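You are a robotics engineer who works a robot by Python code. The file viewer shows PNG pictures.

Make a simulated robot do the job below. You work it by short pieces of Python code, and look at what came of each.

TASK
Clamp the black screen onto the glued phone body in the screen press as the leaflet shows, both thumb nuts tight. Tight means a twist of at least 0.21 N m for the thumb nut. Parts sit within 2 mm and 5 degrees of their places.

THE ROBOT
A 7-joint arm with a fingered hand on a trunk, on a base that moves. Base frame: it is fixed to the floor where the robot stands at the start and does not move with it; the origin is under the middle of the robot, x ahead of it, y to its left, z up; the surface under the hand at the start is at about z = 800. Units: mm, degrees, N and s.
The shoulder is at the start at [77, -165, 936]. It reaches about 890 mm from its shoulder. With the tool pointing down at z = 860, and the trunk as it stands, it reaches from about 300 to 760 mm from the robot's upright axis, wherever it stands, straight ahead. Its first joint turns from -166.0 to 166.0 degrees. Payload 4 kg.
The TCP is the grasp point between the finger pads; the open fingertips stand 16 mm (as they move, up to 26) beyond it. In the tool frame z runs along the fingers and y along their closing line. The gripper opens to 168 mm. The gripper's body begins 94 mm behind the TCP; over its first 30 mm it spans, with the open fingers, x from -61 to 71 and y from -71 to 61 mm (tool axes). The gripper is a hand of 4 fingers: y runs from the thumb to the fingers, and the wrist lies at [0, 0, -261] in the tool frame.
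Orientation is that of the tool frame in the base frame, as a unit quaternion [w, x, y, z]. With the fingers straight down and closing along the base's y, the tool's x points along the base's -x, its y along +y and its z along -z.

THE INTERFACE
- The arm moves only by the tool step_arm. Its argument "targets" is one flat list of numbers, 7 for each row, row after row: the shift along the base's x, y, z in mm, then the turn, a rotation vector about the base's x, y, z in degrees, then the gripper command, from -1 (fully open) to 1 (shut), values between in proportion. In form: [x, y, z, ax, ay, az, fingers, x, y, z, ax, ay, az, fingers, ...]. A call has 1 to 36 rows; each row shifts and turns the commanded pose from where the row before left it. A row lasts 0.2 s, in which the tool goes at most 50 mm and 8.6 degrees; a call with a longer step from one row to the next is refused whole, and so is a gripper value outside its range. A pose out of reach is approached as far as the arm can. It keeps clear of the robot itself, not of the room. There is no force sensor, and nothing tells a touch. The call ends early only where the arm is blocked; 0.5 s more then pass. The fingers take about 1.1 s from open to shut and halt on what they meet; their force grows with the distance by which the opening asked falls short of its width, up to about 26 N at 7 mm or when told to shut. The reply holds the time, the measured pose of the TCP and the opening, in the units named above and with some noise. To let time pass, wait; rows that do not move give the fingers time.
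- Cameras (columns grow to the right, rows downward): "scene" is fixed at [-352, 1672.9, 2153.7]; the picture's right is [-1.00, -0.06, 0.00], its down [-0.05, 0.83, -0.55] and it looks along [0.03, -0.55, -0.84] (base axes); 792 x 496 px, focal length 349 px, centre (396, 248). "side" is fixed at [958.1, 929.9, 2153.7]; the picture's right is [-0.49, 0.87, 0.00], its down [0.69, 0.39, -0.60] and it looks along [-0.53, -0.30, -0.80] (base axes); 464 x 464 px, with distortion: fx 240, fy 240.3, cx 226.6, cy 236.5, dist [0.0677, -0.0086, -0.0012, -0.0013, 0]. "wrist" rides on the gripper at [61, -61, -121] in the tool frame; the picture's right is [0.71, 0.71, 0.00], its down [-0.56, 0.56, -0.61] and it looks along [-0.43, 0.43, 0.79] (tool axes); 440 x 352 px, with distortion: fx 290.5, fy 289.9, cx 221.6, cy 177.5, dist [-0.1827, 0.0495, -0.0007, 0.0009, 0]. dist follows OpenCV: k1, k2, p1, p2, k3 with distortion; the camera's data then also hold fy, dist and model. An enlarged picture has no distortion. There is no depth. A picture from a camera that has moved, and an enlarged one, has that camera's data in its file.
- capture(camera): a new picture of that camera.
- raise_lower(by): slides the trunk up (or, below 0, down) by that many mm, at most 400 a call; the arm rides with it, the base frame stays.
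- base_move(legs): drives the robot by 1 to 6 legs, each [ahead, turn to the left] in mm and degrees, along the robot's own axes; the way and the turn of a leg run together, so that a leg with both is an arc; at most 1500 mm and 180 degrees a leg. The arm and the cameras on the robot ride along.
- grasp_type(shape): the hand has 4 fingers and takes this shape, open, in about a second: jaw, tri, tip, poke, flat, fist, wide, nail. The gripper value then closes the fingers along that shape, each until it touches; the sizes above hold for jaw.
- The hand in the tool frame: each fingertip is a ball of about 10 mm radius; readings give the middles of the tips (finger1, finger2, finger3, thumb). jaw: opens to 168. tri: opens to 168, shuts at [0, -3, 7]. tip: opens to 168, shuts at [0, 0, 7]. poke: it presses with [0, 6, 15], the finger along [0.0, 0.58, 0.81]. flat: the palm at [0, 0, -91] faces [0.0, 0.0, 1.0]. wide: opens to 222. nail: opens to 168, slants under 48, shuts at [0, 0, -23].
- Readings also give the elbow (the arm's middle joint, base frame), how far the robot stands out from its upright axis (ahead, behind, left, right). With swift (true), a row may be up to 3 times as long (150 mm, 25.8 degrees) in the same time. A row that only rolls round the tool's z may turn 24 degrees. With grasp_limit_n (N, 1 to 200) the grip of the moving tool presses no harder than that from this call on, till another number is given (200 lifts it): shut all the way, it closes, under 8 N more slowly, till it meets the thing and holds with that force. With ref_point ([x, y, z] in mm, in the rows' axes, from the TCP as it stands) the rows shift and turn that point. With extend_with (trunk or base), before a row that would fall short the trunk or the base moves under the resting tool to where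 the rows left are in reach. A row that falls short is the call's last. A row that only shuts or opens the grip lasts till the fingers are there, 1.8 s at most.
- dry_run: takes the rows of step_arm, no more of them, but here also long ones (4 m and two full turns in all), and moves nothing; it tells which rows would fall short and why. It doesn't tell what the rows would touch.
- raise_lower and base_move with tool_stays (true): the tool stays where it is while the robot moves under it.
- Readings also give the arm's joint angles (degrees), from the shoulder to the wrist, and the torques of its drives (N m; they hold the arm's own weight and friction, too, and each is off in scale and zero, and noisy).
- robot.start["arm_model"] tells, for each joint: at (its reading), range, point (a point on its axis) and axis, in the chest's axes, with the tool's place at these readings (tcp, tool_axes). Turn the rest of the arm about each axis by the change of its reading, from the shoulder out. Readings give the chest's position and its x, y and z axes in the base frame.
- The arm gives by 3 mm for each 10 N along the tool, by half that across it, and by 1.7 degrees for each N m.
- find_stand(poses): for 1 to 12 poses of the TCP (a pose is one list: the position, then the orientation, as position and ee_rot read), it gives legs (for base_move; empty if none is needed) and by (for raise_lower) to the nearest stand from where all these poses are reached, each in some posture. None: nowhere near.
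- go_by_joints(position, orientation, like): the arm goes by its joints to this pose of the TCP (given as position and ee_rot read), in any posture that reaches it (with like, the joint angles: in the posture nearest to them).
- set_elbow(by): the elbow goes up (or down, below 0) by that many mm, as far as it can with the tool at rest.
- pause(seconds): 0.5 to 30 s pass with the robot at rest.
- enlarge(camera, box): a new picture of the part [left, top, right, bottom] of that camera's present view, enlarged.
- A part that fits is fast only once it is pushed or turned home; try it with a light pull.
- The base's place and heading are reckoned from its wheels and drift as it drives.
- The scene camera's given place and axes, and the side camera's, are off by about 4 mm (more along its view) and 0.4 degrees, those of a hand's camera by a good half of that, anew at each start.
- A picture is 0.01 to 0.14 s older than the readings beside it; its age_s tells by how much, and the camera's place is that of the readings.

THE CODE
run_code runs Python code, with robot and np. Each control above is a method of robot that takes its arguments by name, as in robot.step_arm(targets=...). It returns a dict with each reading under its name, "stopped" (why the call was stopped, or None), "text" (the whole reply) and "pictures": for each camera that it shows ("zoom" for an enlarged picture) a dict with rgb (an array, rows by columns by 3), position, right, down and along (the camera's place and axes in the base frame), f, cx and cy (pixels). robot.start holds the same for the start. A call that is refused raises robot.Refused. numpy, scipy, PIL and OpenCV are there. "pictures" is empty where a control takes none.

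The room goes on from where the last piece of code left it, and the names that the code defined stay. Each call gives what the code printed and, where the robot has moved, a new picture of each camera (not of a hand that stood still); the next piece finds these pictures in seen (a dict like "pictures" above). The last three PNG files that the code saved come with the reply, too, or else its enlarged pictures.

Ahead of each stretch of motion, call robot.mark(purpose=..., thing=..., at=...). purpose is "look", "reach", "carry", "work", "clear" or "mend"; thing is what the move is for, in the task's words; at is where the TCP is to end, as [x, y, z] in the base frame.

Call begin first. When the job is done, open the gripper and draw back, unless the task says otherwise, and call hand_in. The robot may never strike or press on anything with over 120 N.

Request:
begin()

```text
The code runs in /workdir/runs/start0.
time: 0.0
position: [224.7, -315.1, 1092.3]
ee_rot: [0.0, 0.0, 1.0, 0.0]
width: 167.8
shape: jaw
fingertips: [[93.4, 0.5, 7.2], [0.3, 93.0, 7.0], [-93.4, 0.2, 7.3], [0.3, -93.0, 6.7]]
joint angles: [84.1, -38.8, -22.4, 103.1, -0.1, 99.2, -135.2]
joint torques: [-0.06, -0.05, -3.46, -6.3, 0.02, 0.01, -0.03]
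elbow: [28.3, -118.4, 1272.6]
trunk travel left (down, up): [-500.0, 90.0]
robot x, y, heading: [-1.0, -1.5, 0.1]
stands out: [330.0, 255.0, 267.0, 420.0]
chest position: [0.2, 0.7, 1015.6]
chest axes: [[1.0, 0.0, 0.0], [0.0, 1.0, 0.0001], [0.0, -0.0001, 1.0]]
at 0 s; pictures: scene, wrist, side
```

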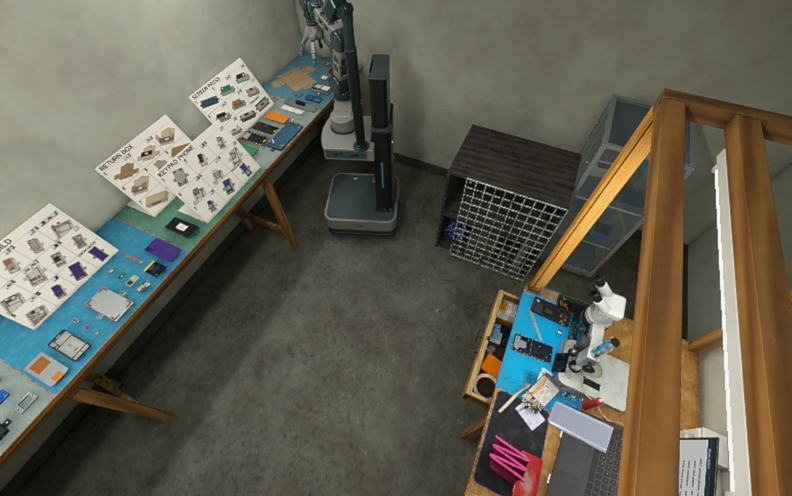

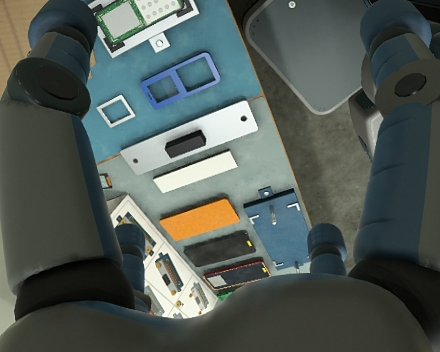

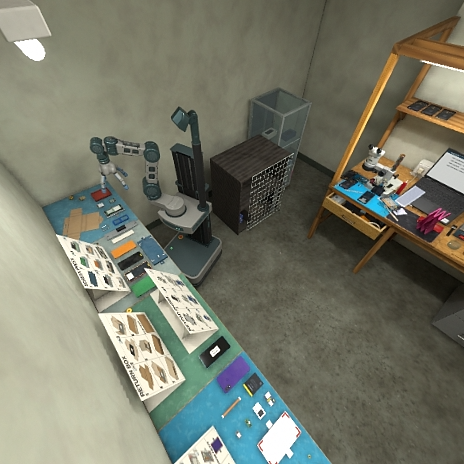

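```python
from PIL import Image
print(robot.start.keys())
print(robot.start['arm_model'])
def sv(p,name,scale=1):
    im=Image.fromarray(p['rgb'])
    if scale!=1: im=im.resize((int(im.width*scale),int(im.height*scale)),Image.LANCZOS)
    im.save(name)
def info(p): print({k:(np.round(v,4).tolist() if isinstance(v,(list,np.ndarray)) else v) for k,v in p.items() if k!='rgb'}, p['rgb'].shape)
r=robot.enlarge(camera='scene',box=[180,50,285,145]); z1=r['pictures']['zoom']; info(z1)
r=robot.enlarge(camera='scene',box=[230,70,340,170]); z2=r['pictures']['zoom']; info(z2)
r=robot.enlarge(camera='side',box=[85,210,185,310]); z3=r['pictures']['zoom']; info(z3)
for k,p in robot.start['pictures'].items(): print(k); info(p)
```

```text
dict_keys(['stopped', 'text', 'time', 'position', 'ee_rot', 'width', 'shape', 'fingertips', 'joint angles', 'joint torques', 'elbow', 'trunk travel left (down, up)', 'robot x, y, heading', 'stands out', 'chest position', 'chest axes', 'pictures', 'arm_model'])
{'at': [84.05, -38.78, -22.4, 103.15, -0.07, 99.25, -135.21], 'range': [[-164.0, 164.0], [-135.0, 135.0], [-84.0, 118.0], [2.0, 147.0], [-84.0, 84.0], [-115.0, 115.0], [-172.0, 172.0]], 'point': [[60.0, 0.0, -159.7], [77.2, -165.1, -79.7], [77.2, -165.1, 0.1], [30.3, -117.7, 256.3], [173.2, -261.9, 325.7], [225.3, -314.3, 337.8], [225.2, -314.3, 267.8]], 'axis': [[0.0, -0.0001, -1.0], [0.0, -0.0001, -1.0], [0.7104, 0.7038, -0.0001], [0.7104, 0.7038, -0.0001], [0.1131, -0.1142, -0.987], [0.7096, 0.7046, -0.0002], [-0.0002, -0.0002, -1.0]], 'slides': [False, False, False, False, False, False, False], 'tcp': [225.2, -314.4, 77.0], 'tool_axes': [[-1.0, -0.0001, 0.0002], [-0.0001, 1.0, -0.0002], [-0.0002, -0.0002, -1.0]]}
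{'position': [-352.0, 1672.9, 2153.7], 'right': [-0.9981, -0.0612, 0.0], 'down': [-0.0512, 0.835, -0.5479], 'along': [0.0335, -0.5469, -0.8365], 'f': 1819.8, 'cx': 1249.6, 'cy': 1033.8, 'age_s': 0.038} (496, 792, 3)
{'position': [-352.0, 1672.9, 2153.7], 'right': [-0.9981, -0.0612, 0.0], 'down': [-0.0512, 0.835, -0.5479], 'along': [0.0335, -0.5469, -0.8365], 'f': 1728.8, 'cx': 946.6, 'cy': 882.9, 'age_s': 0.038} (496, 792, 3)
{'position': [958.1, 929.9, 2153.7], 'right': [-0.4905, 0.8714, 0.0], 'down': [0.6947, 0.391, -0.6037], 'along': [-0.5261, -0.2961, -0.7972], 'f': 1121.9, 'cx': 651.5, 'cy': 123.0, 'age_s': 0.03} (464, 464, 3)
scene
{'position': [-352.0, 1672.9, 2153.7], 'right': [-0.9981, -0.0612, 0.0], 'down': [-0.0512, 0.835, -0.5479], 'along': [0.0335, -0.5469, -0.8365], 'f': 348.6, 'cx': 396.0, 'cy': 248.0, 'age_s': 0.038} (496, 792, 3)
wrist
{'position': [164.7, -375.2, 1214.8], 'right': [-0.7073, 0.7069, -0.0009], 'down': [0.5568, 0.5579, 0.6154], 'along': [0.4355, 0.4347, -0.7883], 'f': 290.5, 'cx': 221.6, 'cy': 177.5, 'fy': 289.9, 'dist': [-0.1827, 0.0495, -0.0007, 0.0009, 0.0], 'model': 'radial', 'age_s': 0.033} (352, 440, 3)
side
{'position': [958.1, 929.9, 2153.7], 'right': [-0.4905, 0.8714, 0.0], 'down': [0.6947, 0.391, -0.6037], 'along': [-0.5261, -0.2961, -0.7972], 'f': 240.0, 'cx': 226.6, 'cy': 236.5, 'fy': 240.3, 'dist': [0.0677, -0.0086, -0.0012, -0.0013, 0.0], 'model': 'radial', 'age_s': 0.03} (464, 464, 3)
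at 0 s; pictures: 002_zoom.png, 003_zoom.png, 004_zoom.png
```

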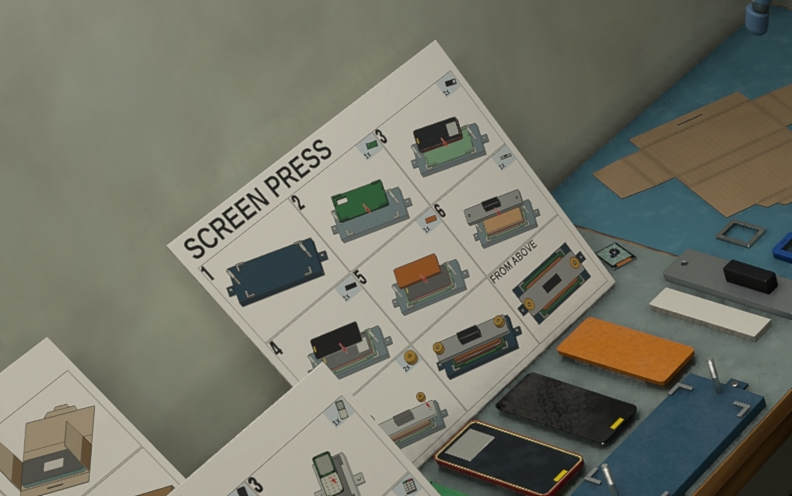

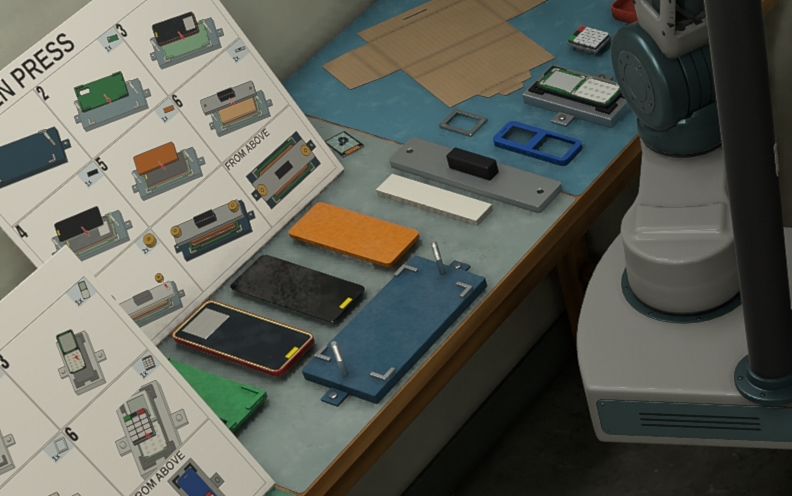

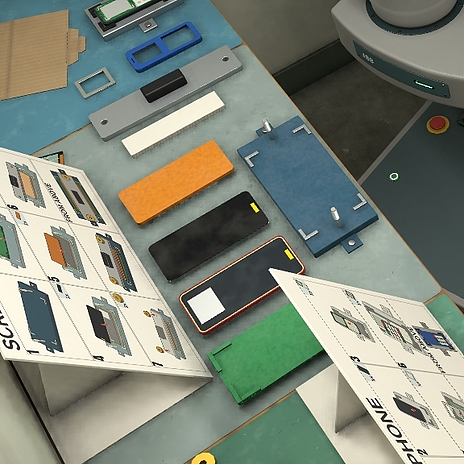

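```python
import cv2
r=robot.enlarge(camera='scene',box=[185,52,280,135]); zl=r['pictures']['zoom']; info(zl)
def proj(p,X):
    X=np.atleast_2d(np.array(X,float))-np.array(p['position'])
    c=np.stack([X@np.array(p['right']),X@np.array(p['down']),X@np.array(p['along'])],1)
    x=c[:,0]/c[:,2]; y=c[:,1]/c[:,2]
    if p.get('dist') is not None:
        k1,k2,p1,p2,k3=p['dist']; r2=x*x+y*y; rad=1+k1*r2+k2*r2**2+k3*r2**3
        x,y=x*rad+2*p1*x*y+p2*(r2+2*x*x), y*rad+p1*(r2+2*y*y)+2*p2*x*y
    return np.stack([p['f']*x+p['cx'],p.get('fy',p['f'])*y+p['cy']],1)
def ray(p,uv):
    u,v=uv
    if p.get('dist') is not None:
        K=np.array([[p['f'],0,p['cx']],[0,p.get('fy',p['f']),p['cy']],[0,0,1]])
        x,y=cv2.undistortPointsIter(np.array([[[u,v]]],float),K,np.array(p['dist'],float),None,None,(3,100,1e-9))[0,0]
    else: x,y=(u-p['cx'])/p['f'],(v-p['cy'])/p.get('fy',p['f'])
    d=x*np.array(p['right'])+y*np.array(p['down'])+np.array(p['along'])
    return np.array(p['position'],float),d/np.linalg.norm(d)
def onz(p,uv,z):
    o,d=ray(p,uv); return o+d*(z-o[2])/d[2]
def tri(*obs):
    A=np.zeros((3,3));b=np.zeros(3);rs=[]
    for p,uv in obs:
        o,d=ray(p,uv);M=np.eye(3)-np.outer(d,d);A+=M;b+=M@o;rs.append((o,M))
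    X=np.linalg.solve(A,b); return X,[float(np.linalg.norm(M@(X-o))) for o,M in rs]
sv(zl,'l1.png',2)
r=robot.enlarge(camera='side',box=[52,228,132,308]); zs=r['pictures']['zoom']; info(zs); sv(zs,'l2.png',2)
r=robot.enlarge(camera='side',box=[70,260,190,380]); zs2=r['pictures']['zoom']; info(zs2); sv(zs2,'l3.png',2)
```

```text
{'position': [-352.0, 1672.9, 2153.7], 'right': [-0.9981, -0.0612, 0.0], 'down': [-0.0512, 0.835, -0.5479], 'along': [0.0335, -0.5469, -0.8365], 'f': 2082.9, 'cx': 1373.1, 'cy': 1171.3, 'age_s': 0.038} (496, 792, 3)
{'position': [958.1, 929.9, 2153.7], 'right': [-0.4905, 0.8714, 0.0], 'down': [0.6947, 0.391, -0.6037], 'along': [-0.5261, -0.2961, -0.7972], 'f': 1413.7, 'cx': 1003.4, 'cy': 49.3, 'age_s': 0.03} (464, 464, 3)
{'position': [958.1, 929.9, 2153.7], 'right': [-0.4905, 0.8714, 0.0], 'down': [0.6947, 0.391, -0.6037], 'along': [-0.5261, -0.2961, -0.7972], 'f': 948.8, 'cx': 603.3, 'cy': -90.8, 'age_s': 0.03} (464, 464, 3)
at 0 s; pictures: l1.png, l2.png, l3.png
```

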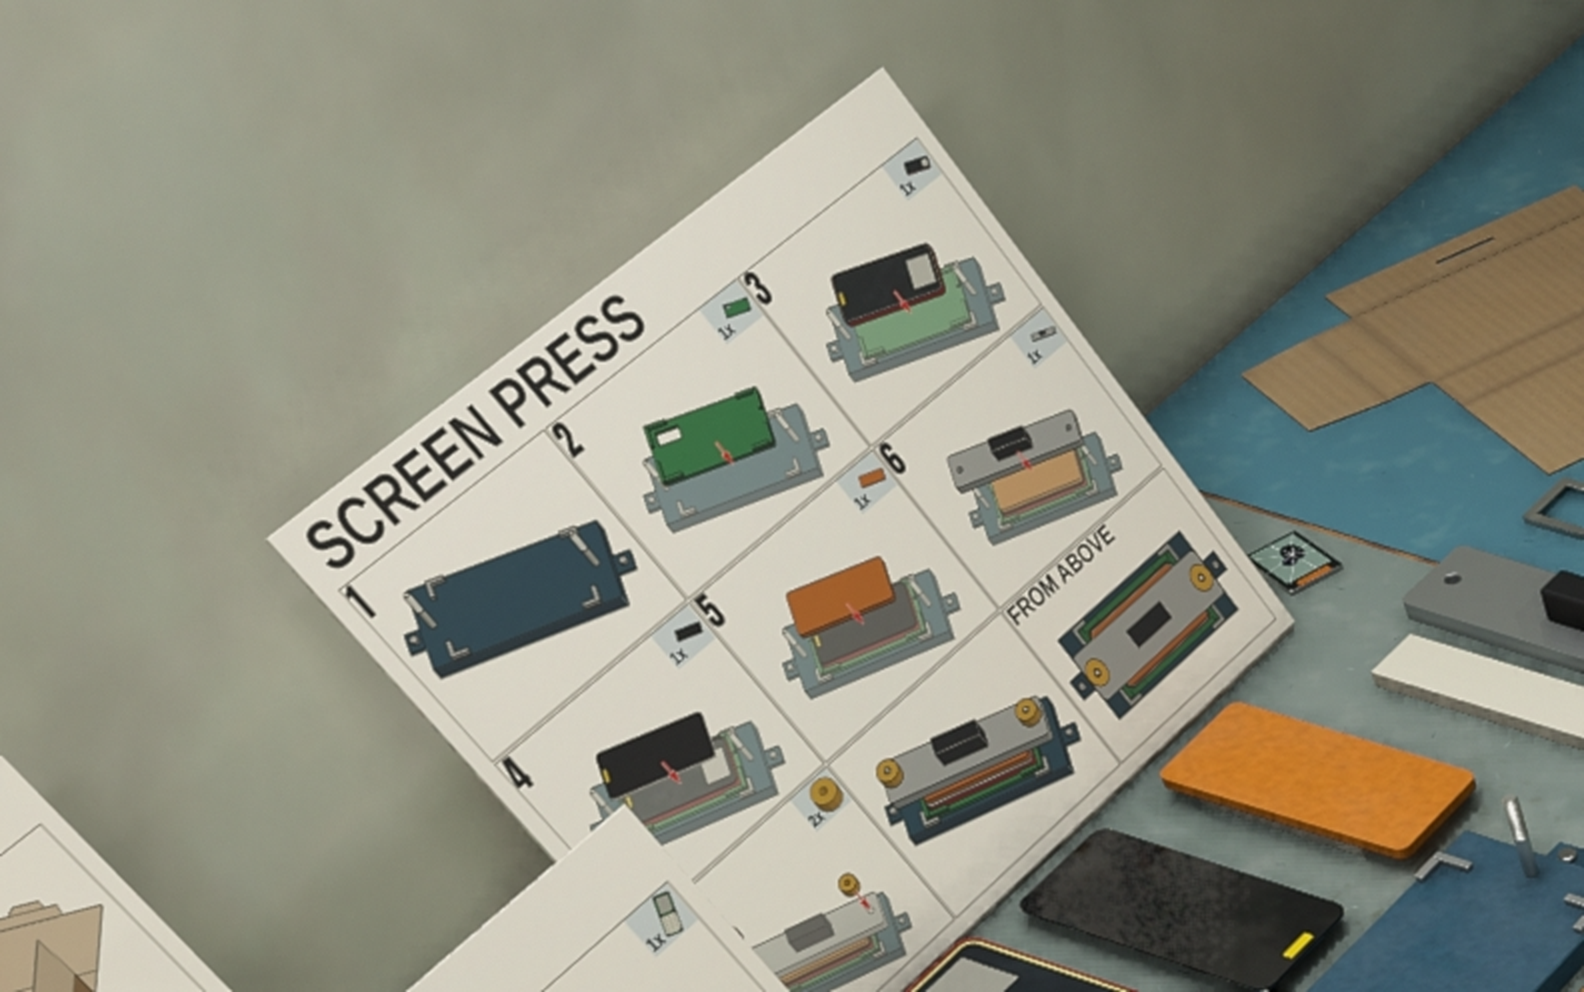

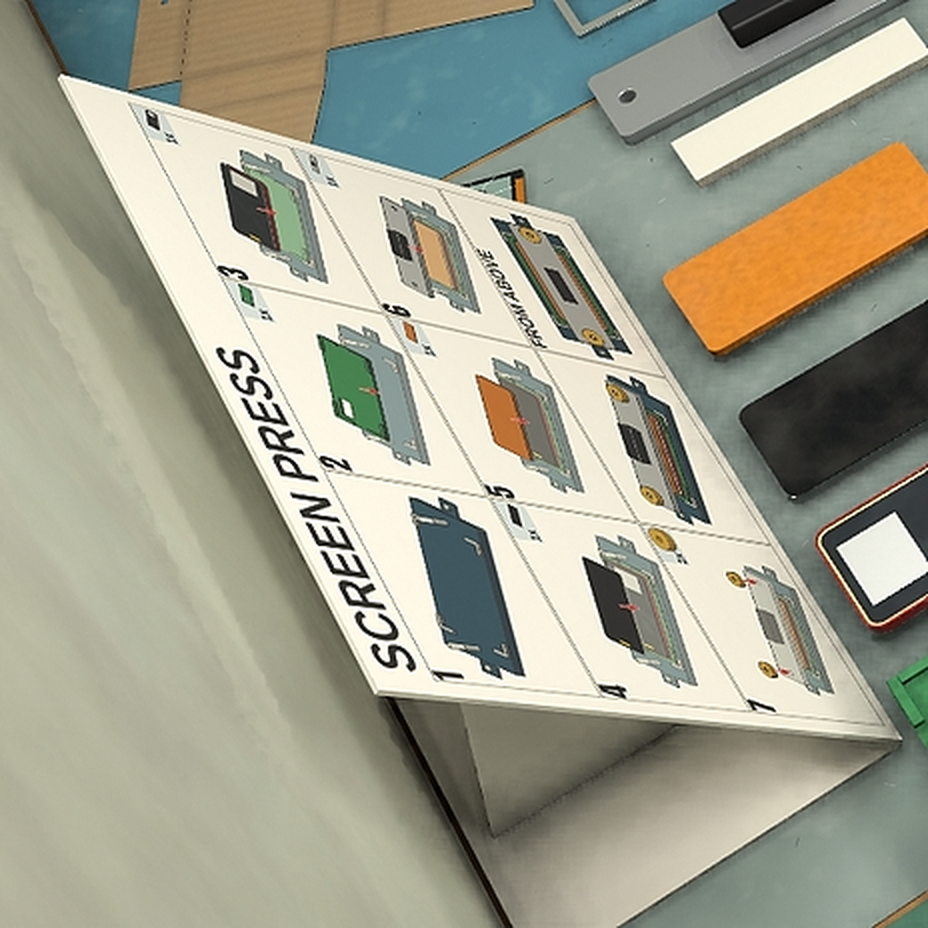

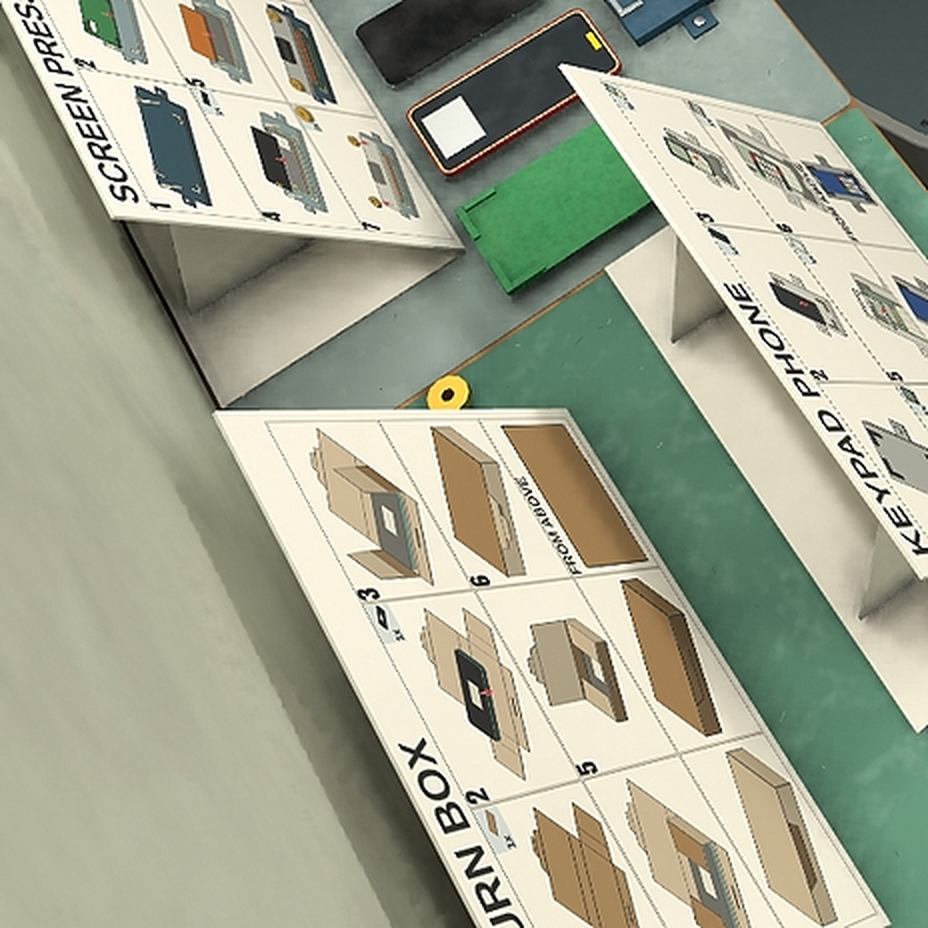

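```python
def ortho(p,x0,x1,y0,y1,z,res=2.0,ang=0):
    # picture: up = +x, left = +y
    xs=np.arange(x1,x0,-1/res); ys=np.arange(y1,y0,-1/res)
    XX,YY=np.meshgrid(xs,ys,indexing='ij')
    P=np.stack([XX.ravel(),YY.ravel(),np.full(XX.size,z)],1)
    uv=proj(p,P).astype(np.float32).reshape(XX.shape+(2,))
    return cv2.remap(p['rgb'],uv[...,0]-0.5,uv[...,1]-0.5,cv2.INTER_CUBIC)
r=robot.enlarge(camera='scene',box=[120,90,260,230]); za=r['pictures']['zoom']; sv(za,'a1.png',2)
r=robot.enlarge(camera='side',box=[40,170,160,290]); zb=r['pictures']['zoom']; sv(zb,'a2.png',2)
r=robot.enlarge(camera='side',box=[130,260,250,380]); zc=r['pictures']['zoom']; sv(zc,'a3.png',2)
print(onz(zs2,(447/2,393/2),810))
```

```text
[794.39164837 207.97711297 810.        ]
at 0 s; pictures: a1.png, a2.png, a3.png
```

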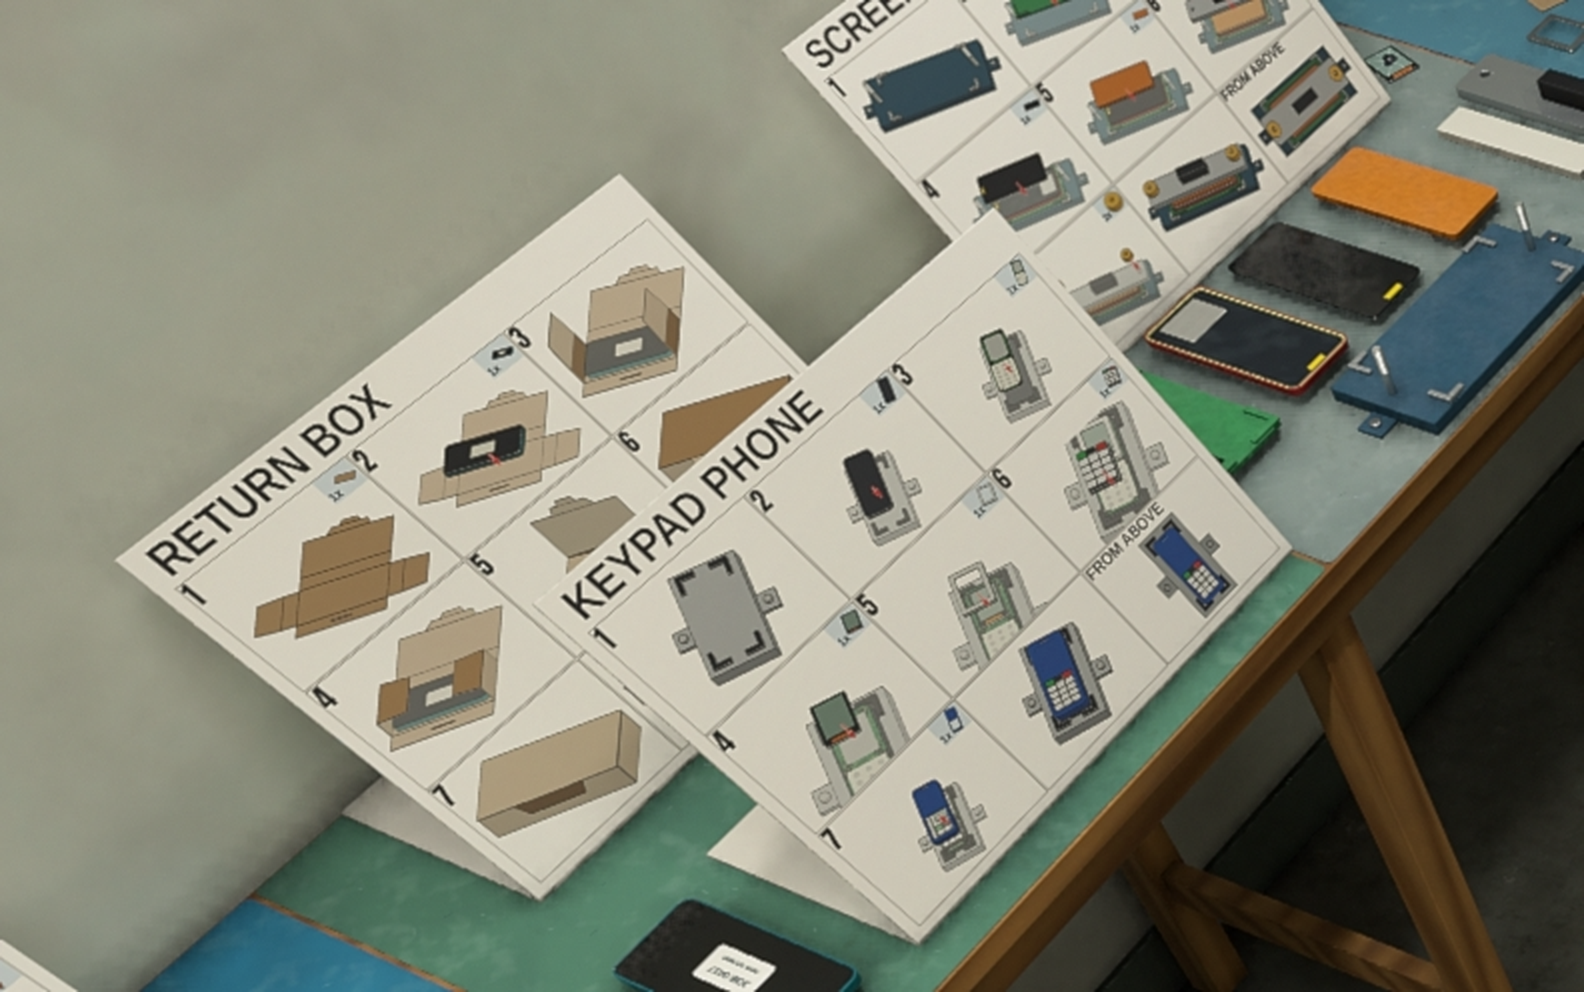

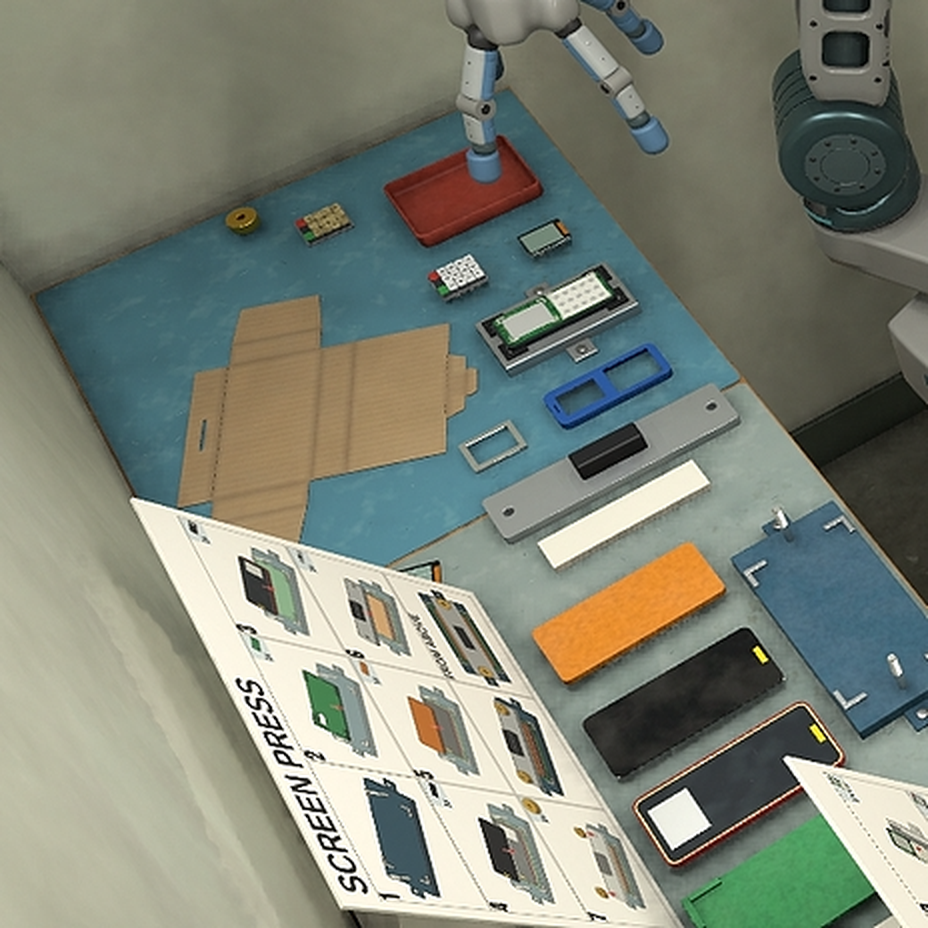

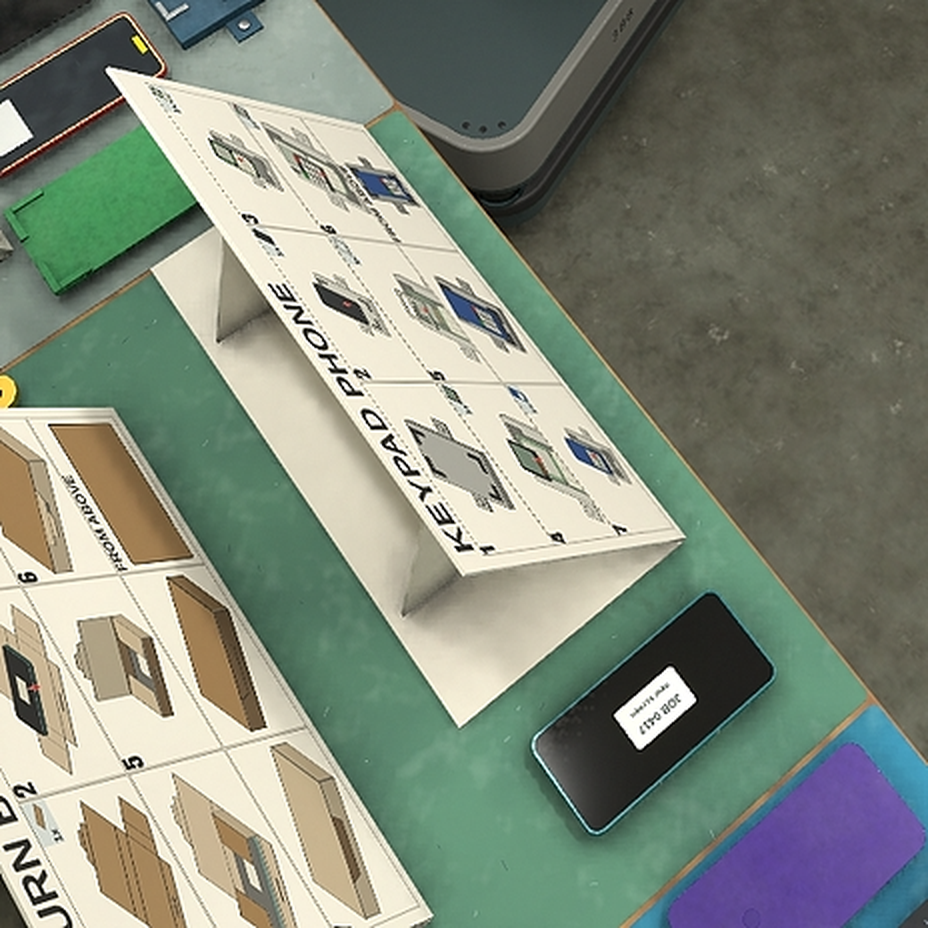

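```python
def zoom(cam,X,half):
    p=robot.start['pictures'][cam] if cam!='wrist' else None
    u,v=proj(p,X)[0]
    if cam=='scene': box=[u-half*1.597,v-half,u+half*1.597,v+half]
    else: box=[u-half,v-half,u+half,v+half]
    return robot.enlarge(camera=cam,box=[float(b) for b in box])['pictures']['zoom']
print('nut2',onz(zb,(241/2,218/2),812))
from PIL import ImageDraw
def mosaic(cam,x0,x1,y0,y1,z,res=1.0,pts=None):
    xs=np.arange(x1,x0,-1/res); ys=np.arange(y1,y0,-1/res)
    XX,YY=np.meshgrid(xs,ys,indexing='ij')
    P=np.stack([XX.ravel(),YY.ravel(),np.full(XX.size,z)],1)
    out=np.zeros(XX.shape+(3,),np.uint8); best=np.full(XX.shape,1e9)
    for cx in np.arange(x0+100,x1+100,250):
        for cy in np.arange(y0+100,y1+100,250):
            try: p=zoom(cam,[cx,cy,z],41)
            except Exception as e: continue
            uv=proj(p,P).astype(np.float32).reshape(XX.shape+(2,))
            im=cv2.remap(p['rgb'],uv[...,0]-0.5,uv[...,1]-0.5,cv2.INTER_CUBIC)
            h,w=p['rgb'].shape[:2]
            d=np.maximum(abs(uv[...,0]-w/2)/w,abs(uv[...,1]-h/2)/h)
            m=(d<best)&(d<0.5); out[m]=im[m]; best[m]=d[m]
    return out
def grid(img,x0,x1,y0,y1,res,step=100):
    im=Image.fromarray(img); d=ImageDraw.Draw(im)
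    for x in np.arange(np.ceil(x0/step)*step,x1,step):
        r=(x1-x)*res; d.line([(0,r),(12,r)],fill=(255,255,0)); d.text((14,r-5),str(int(x)),fill=(255,255,0))
        for y in np.arange(np.ceil(y0/step)*step,y1,step):
            c=(y1-y)*res; d.line([(c-3,r),(c+3,r)],fill=(255,0,255)); d.line([(c,r-3),(c,r+3)],fill=(255,0,255))
    for y in np.arange(np.ceil(y0/step)*step,y1,step):
        c=(y1-y)*res; d.line([(c,0),(c,12)],fill=(255,255,0)); d.text((c+2,12),str(int(y)),fill=(255,255,0))
    return im
B=(0,1050,-900,650)
for cam in ['side','scene']:
    grid(mosaic(cam,*B,800,1.0),*B,1.0).save(f'm_{cam}.png')
```

```text
nut2 [ 334.98478778 -802.65783952  812.        ]
at 0 s; pictures: m_side.png, m_scene.png
```

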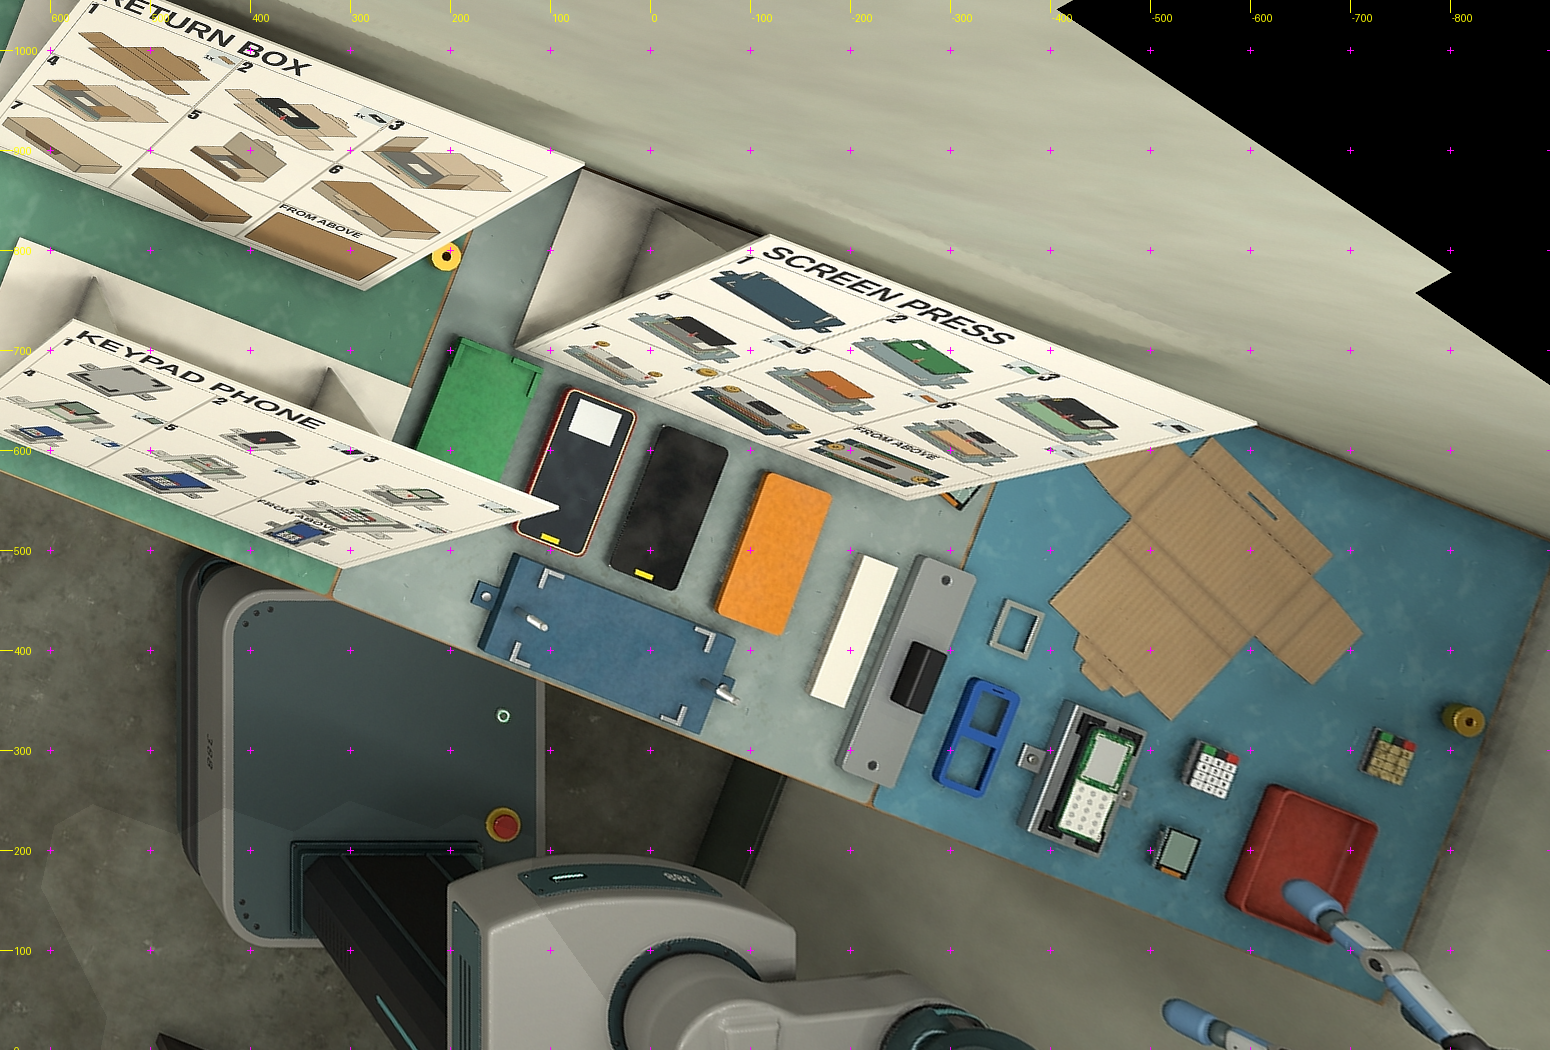

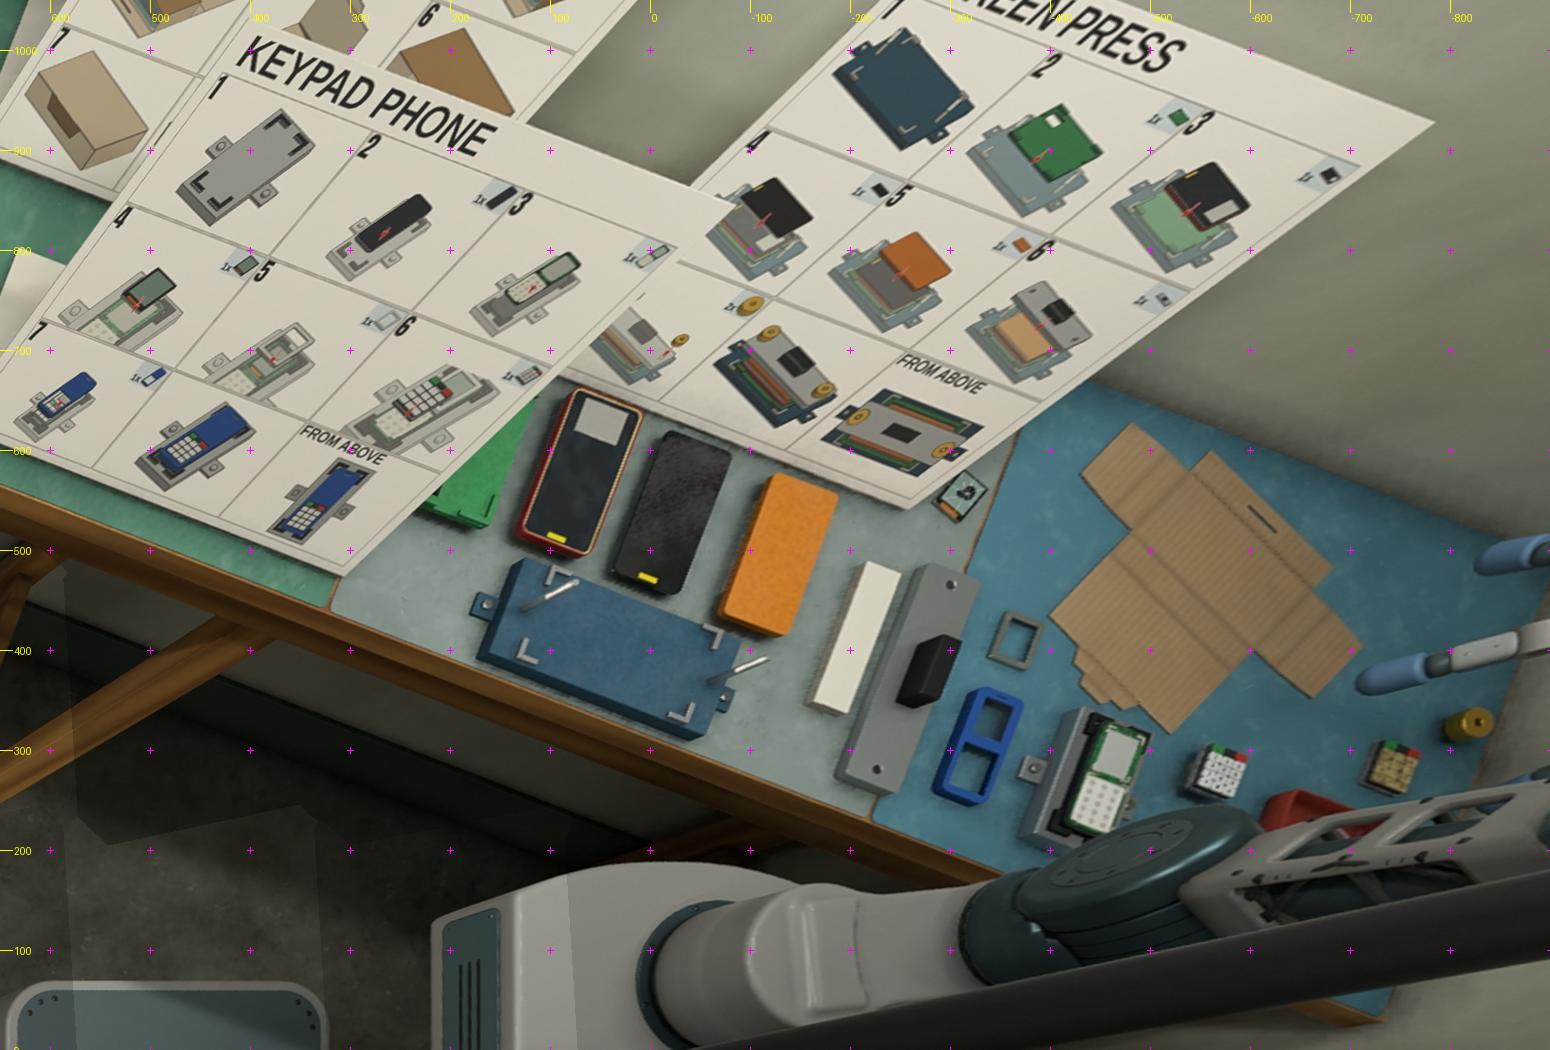

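```python
# leaflet corners
sc={'TL':(268/2,540/2),'TR':(883/2,67/2),'BR':(1293/2,625/2)}
sd={'TL':(378/2,693/2),'TR':(63/2,75/2),'BR':(575/2,217/2)}
LF={}
for k in sc:
    LF[k],e=tri((zl,sc[k]),(zs,sd[k])); print(k,LF[k].round(1),e)
print('BL',onz(zs,(901/2,740/2),800))
def rect(p,TL,TR,BR,W=1600):
    ex=TR-TL; ey=BR-TR; H=int(W*np.linalg.norm(ey)/np.linalg.norm(ex))
    a,b=np.meshgrid(np.linspace(0,1,W),np.linspace(0,1,H))
    P=TL+a.ravel()[:,None]*ex+b.ravel()[:,None]*ey
    uv=proj(p,P).astype(np.float32).reshape(H,W,2)
    return cv2.remap(p['rgb'],uv[...,0]-.5,uv[...,1]-.5,cv2.INTER_CUBIC)
Image.fromarray(rect(zl,LF['TL'],LF['TR'],LF['BR'])).save('lf1.png')
Image.fromarray(rect(zs,LF['TL'],LF['TR'],LF['BR'])).save('lf2.png')
```

```text
TL [ 840.9   74.1 1052.2] [2.1225121392522093, 2.1225121392524904]
TR [ 686.8 -320.1 1054.1] [2.062632746659512, 2.06263274665955]
BR [ 546.  -264.8  792.3] [1.044282465247845, 1.0442824652477238]
BL [702.08169405 135.48013996 800.        ]
at 0 s; pictures: lf1.png, lf2.png
```

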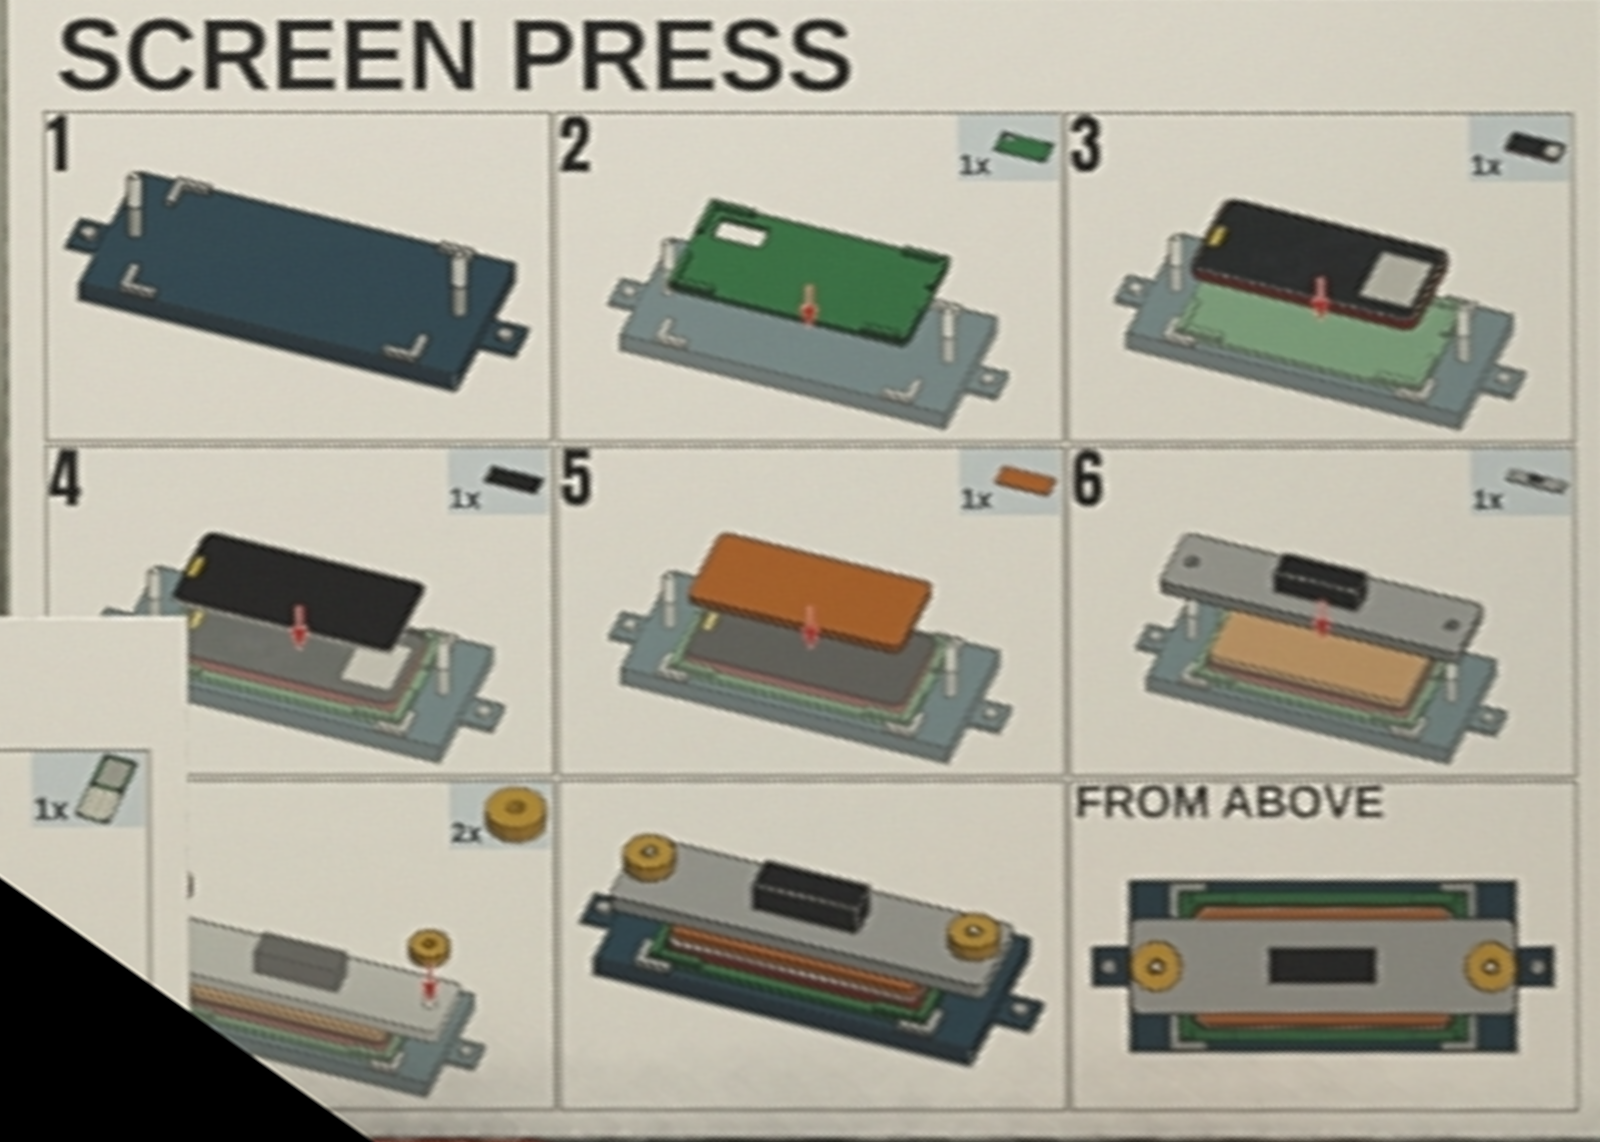

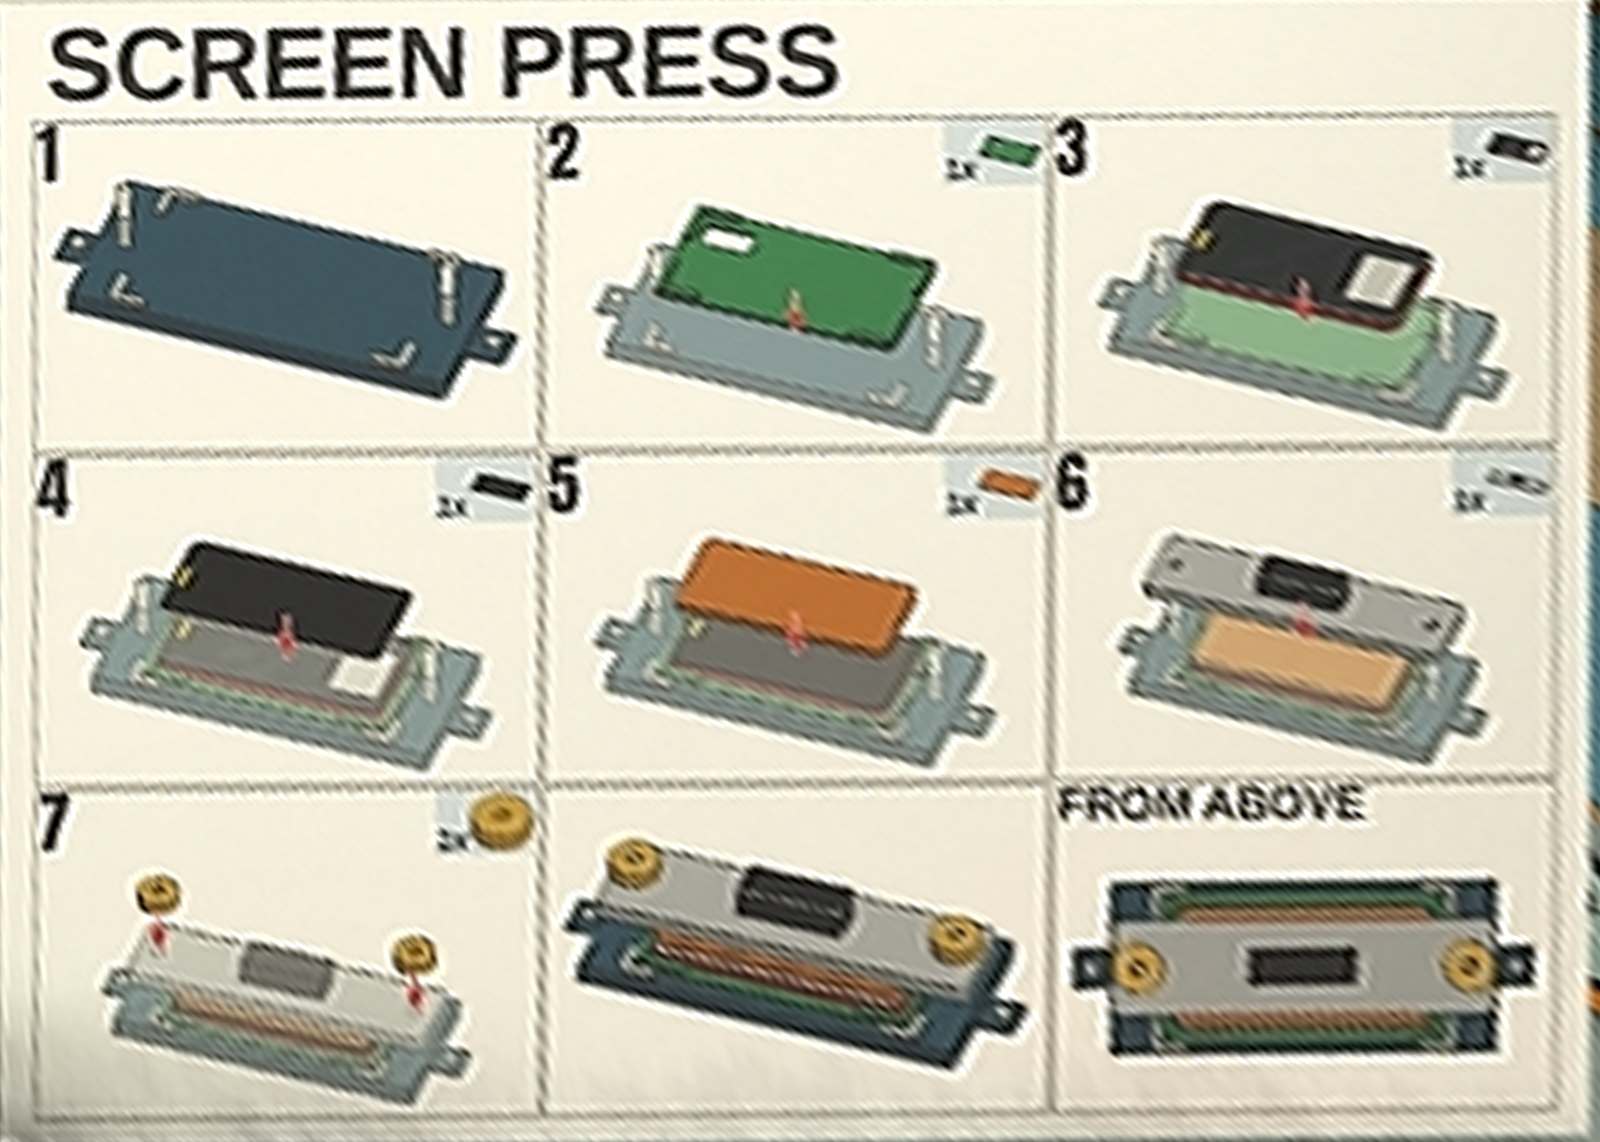

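```python
W0=robot.start['pictures']['wrist']
def wz(box):
    return robot.enlarge(camera='wrist',box=[float(b) for b in box])['pictures']['zoom']
w1=wz([235,180,325,280]); w2=wz([150,190,280,300]); w3=wz([110,85,270,205])
sv(w1,'w1.png',3); sv(w2,'w2.png',3); sv(w3,'w3.png',3)
info(w1)
```

```text
{'position': [164.7, -375.2, 1214.8], 'right': [-0.7073, 0.7069, -0.0009], 'down': [0.5568, 0.5579, 0.6154], 'along': [0.4355, 0.4347, -0.7883], 'f': 967.4, 'cx': 17.0, 'cy': -8.5, 'age_s': 0.033} (351, 440, 3)
at 0 s; pictures: w1.png, w2.png, w3.png
```

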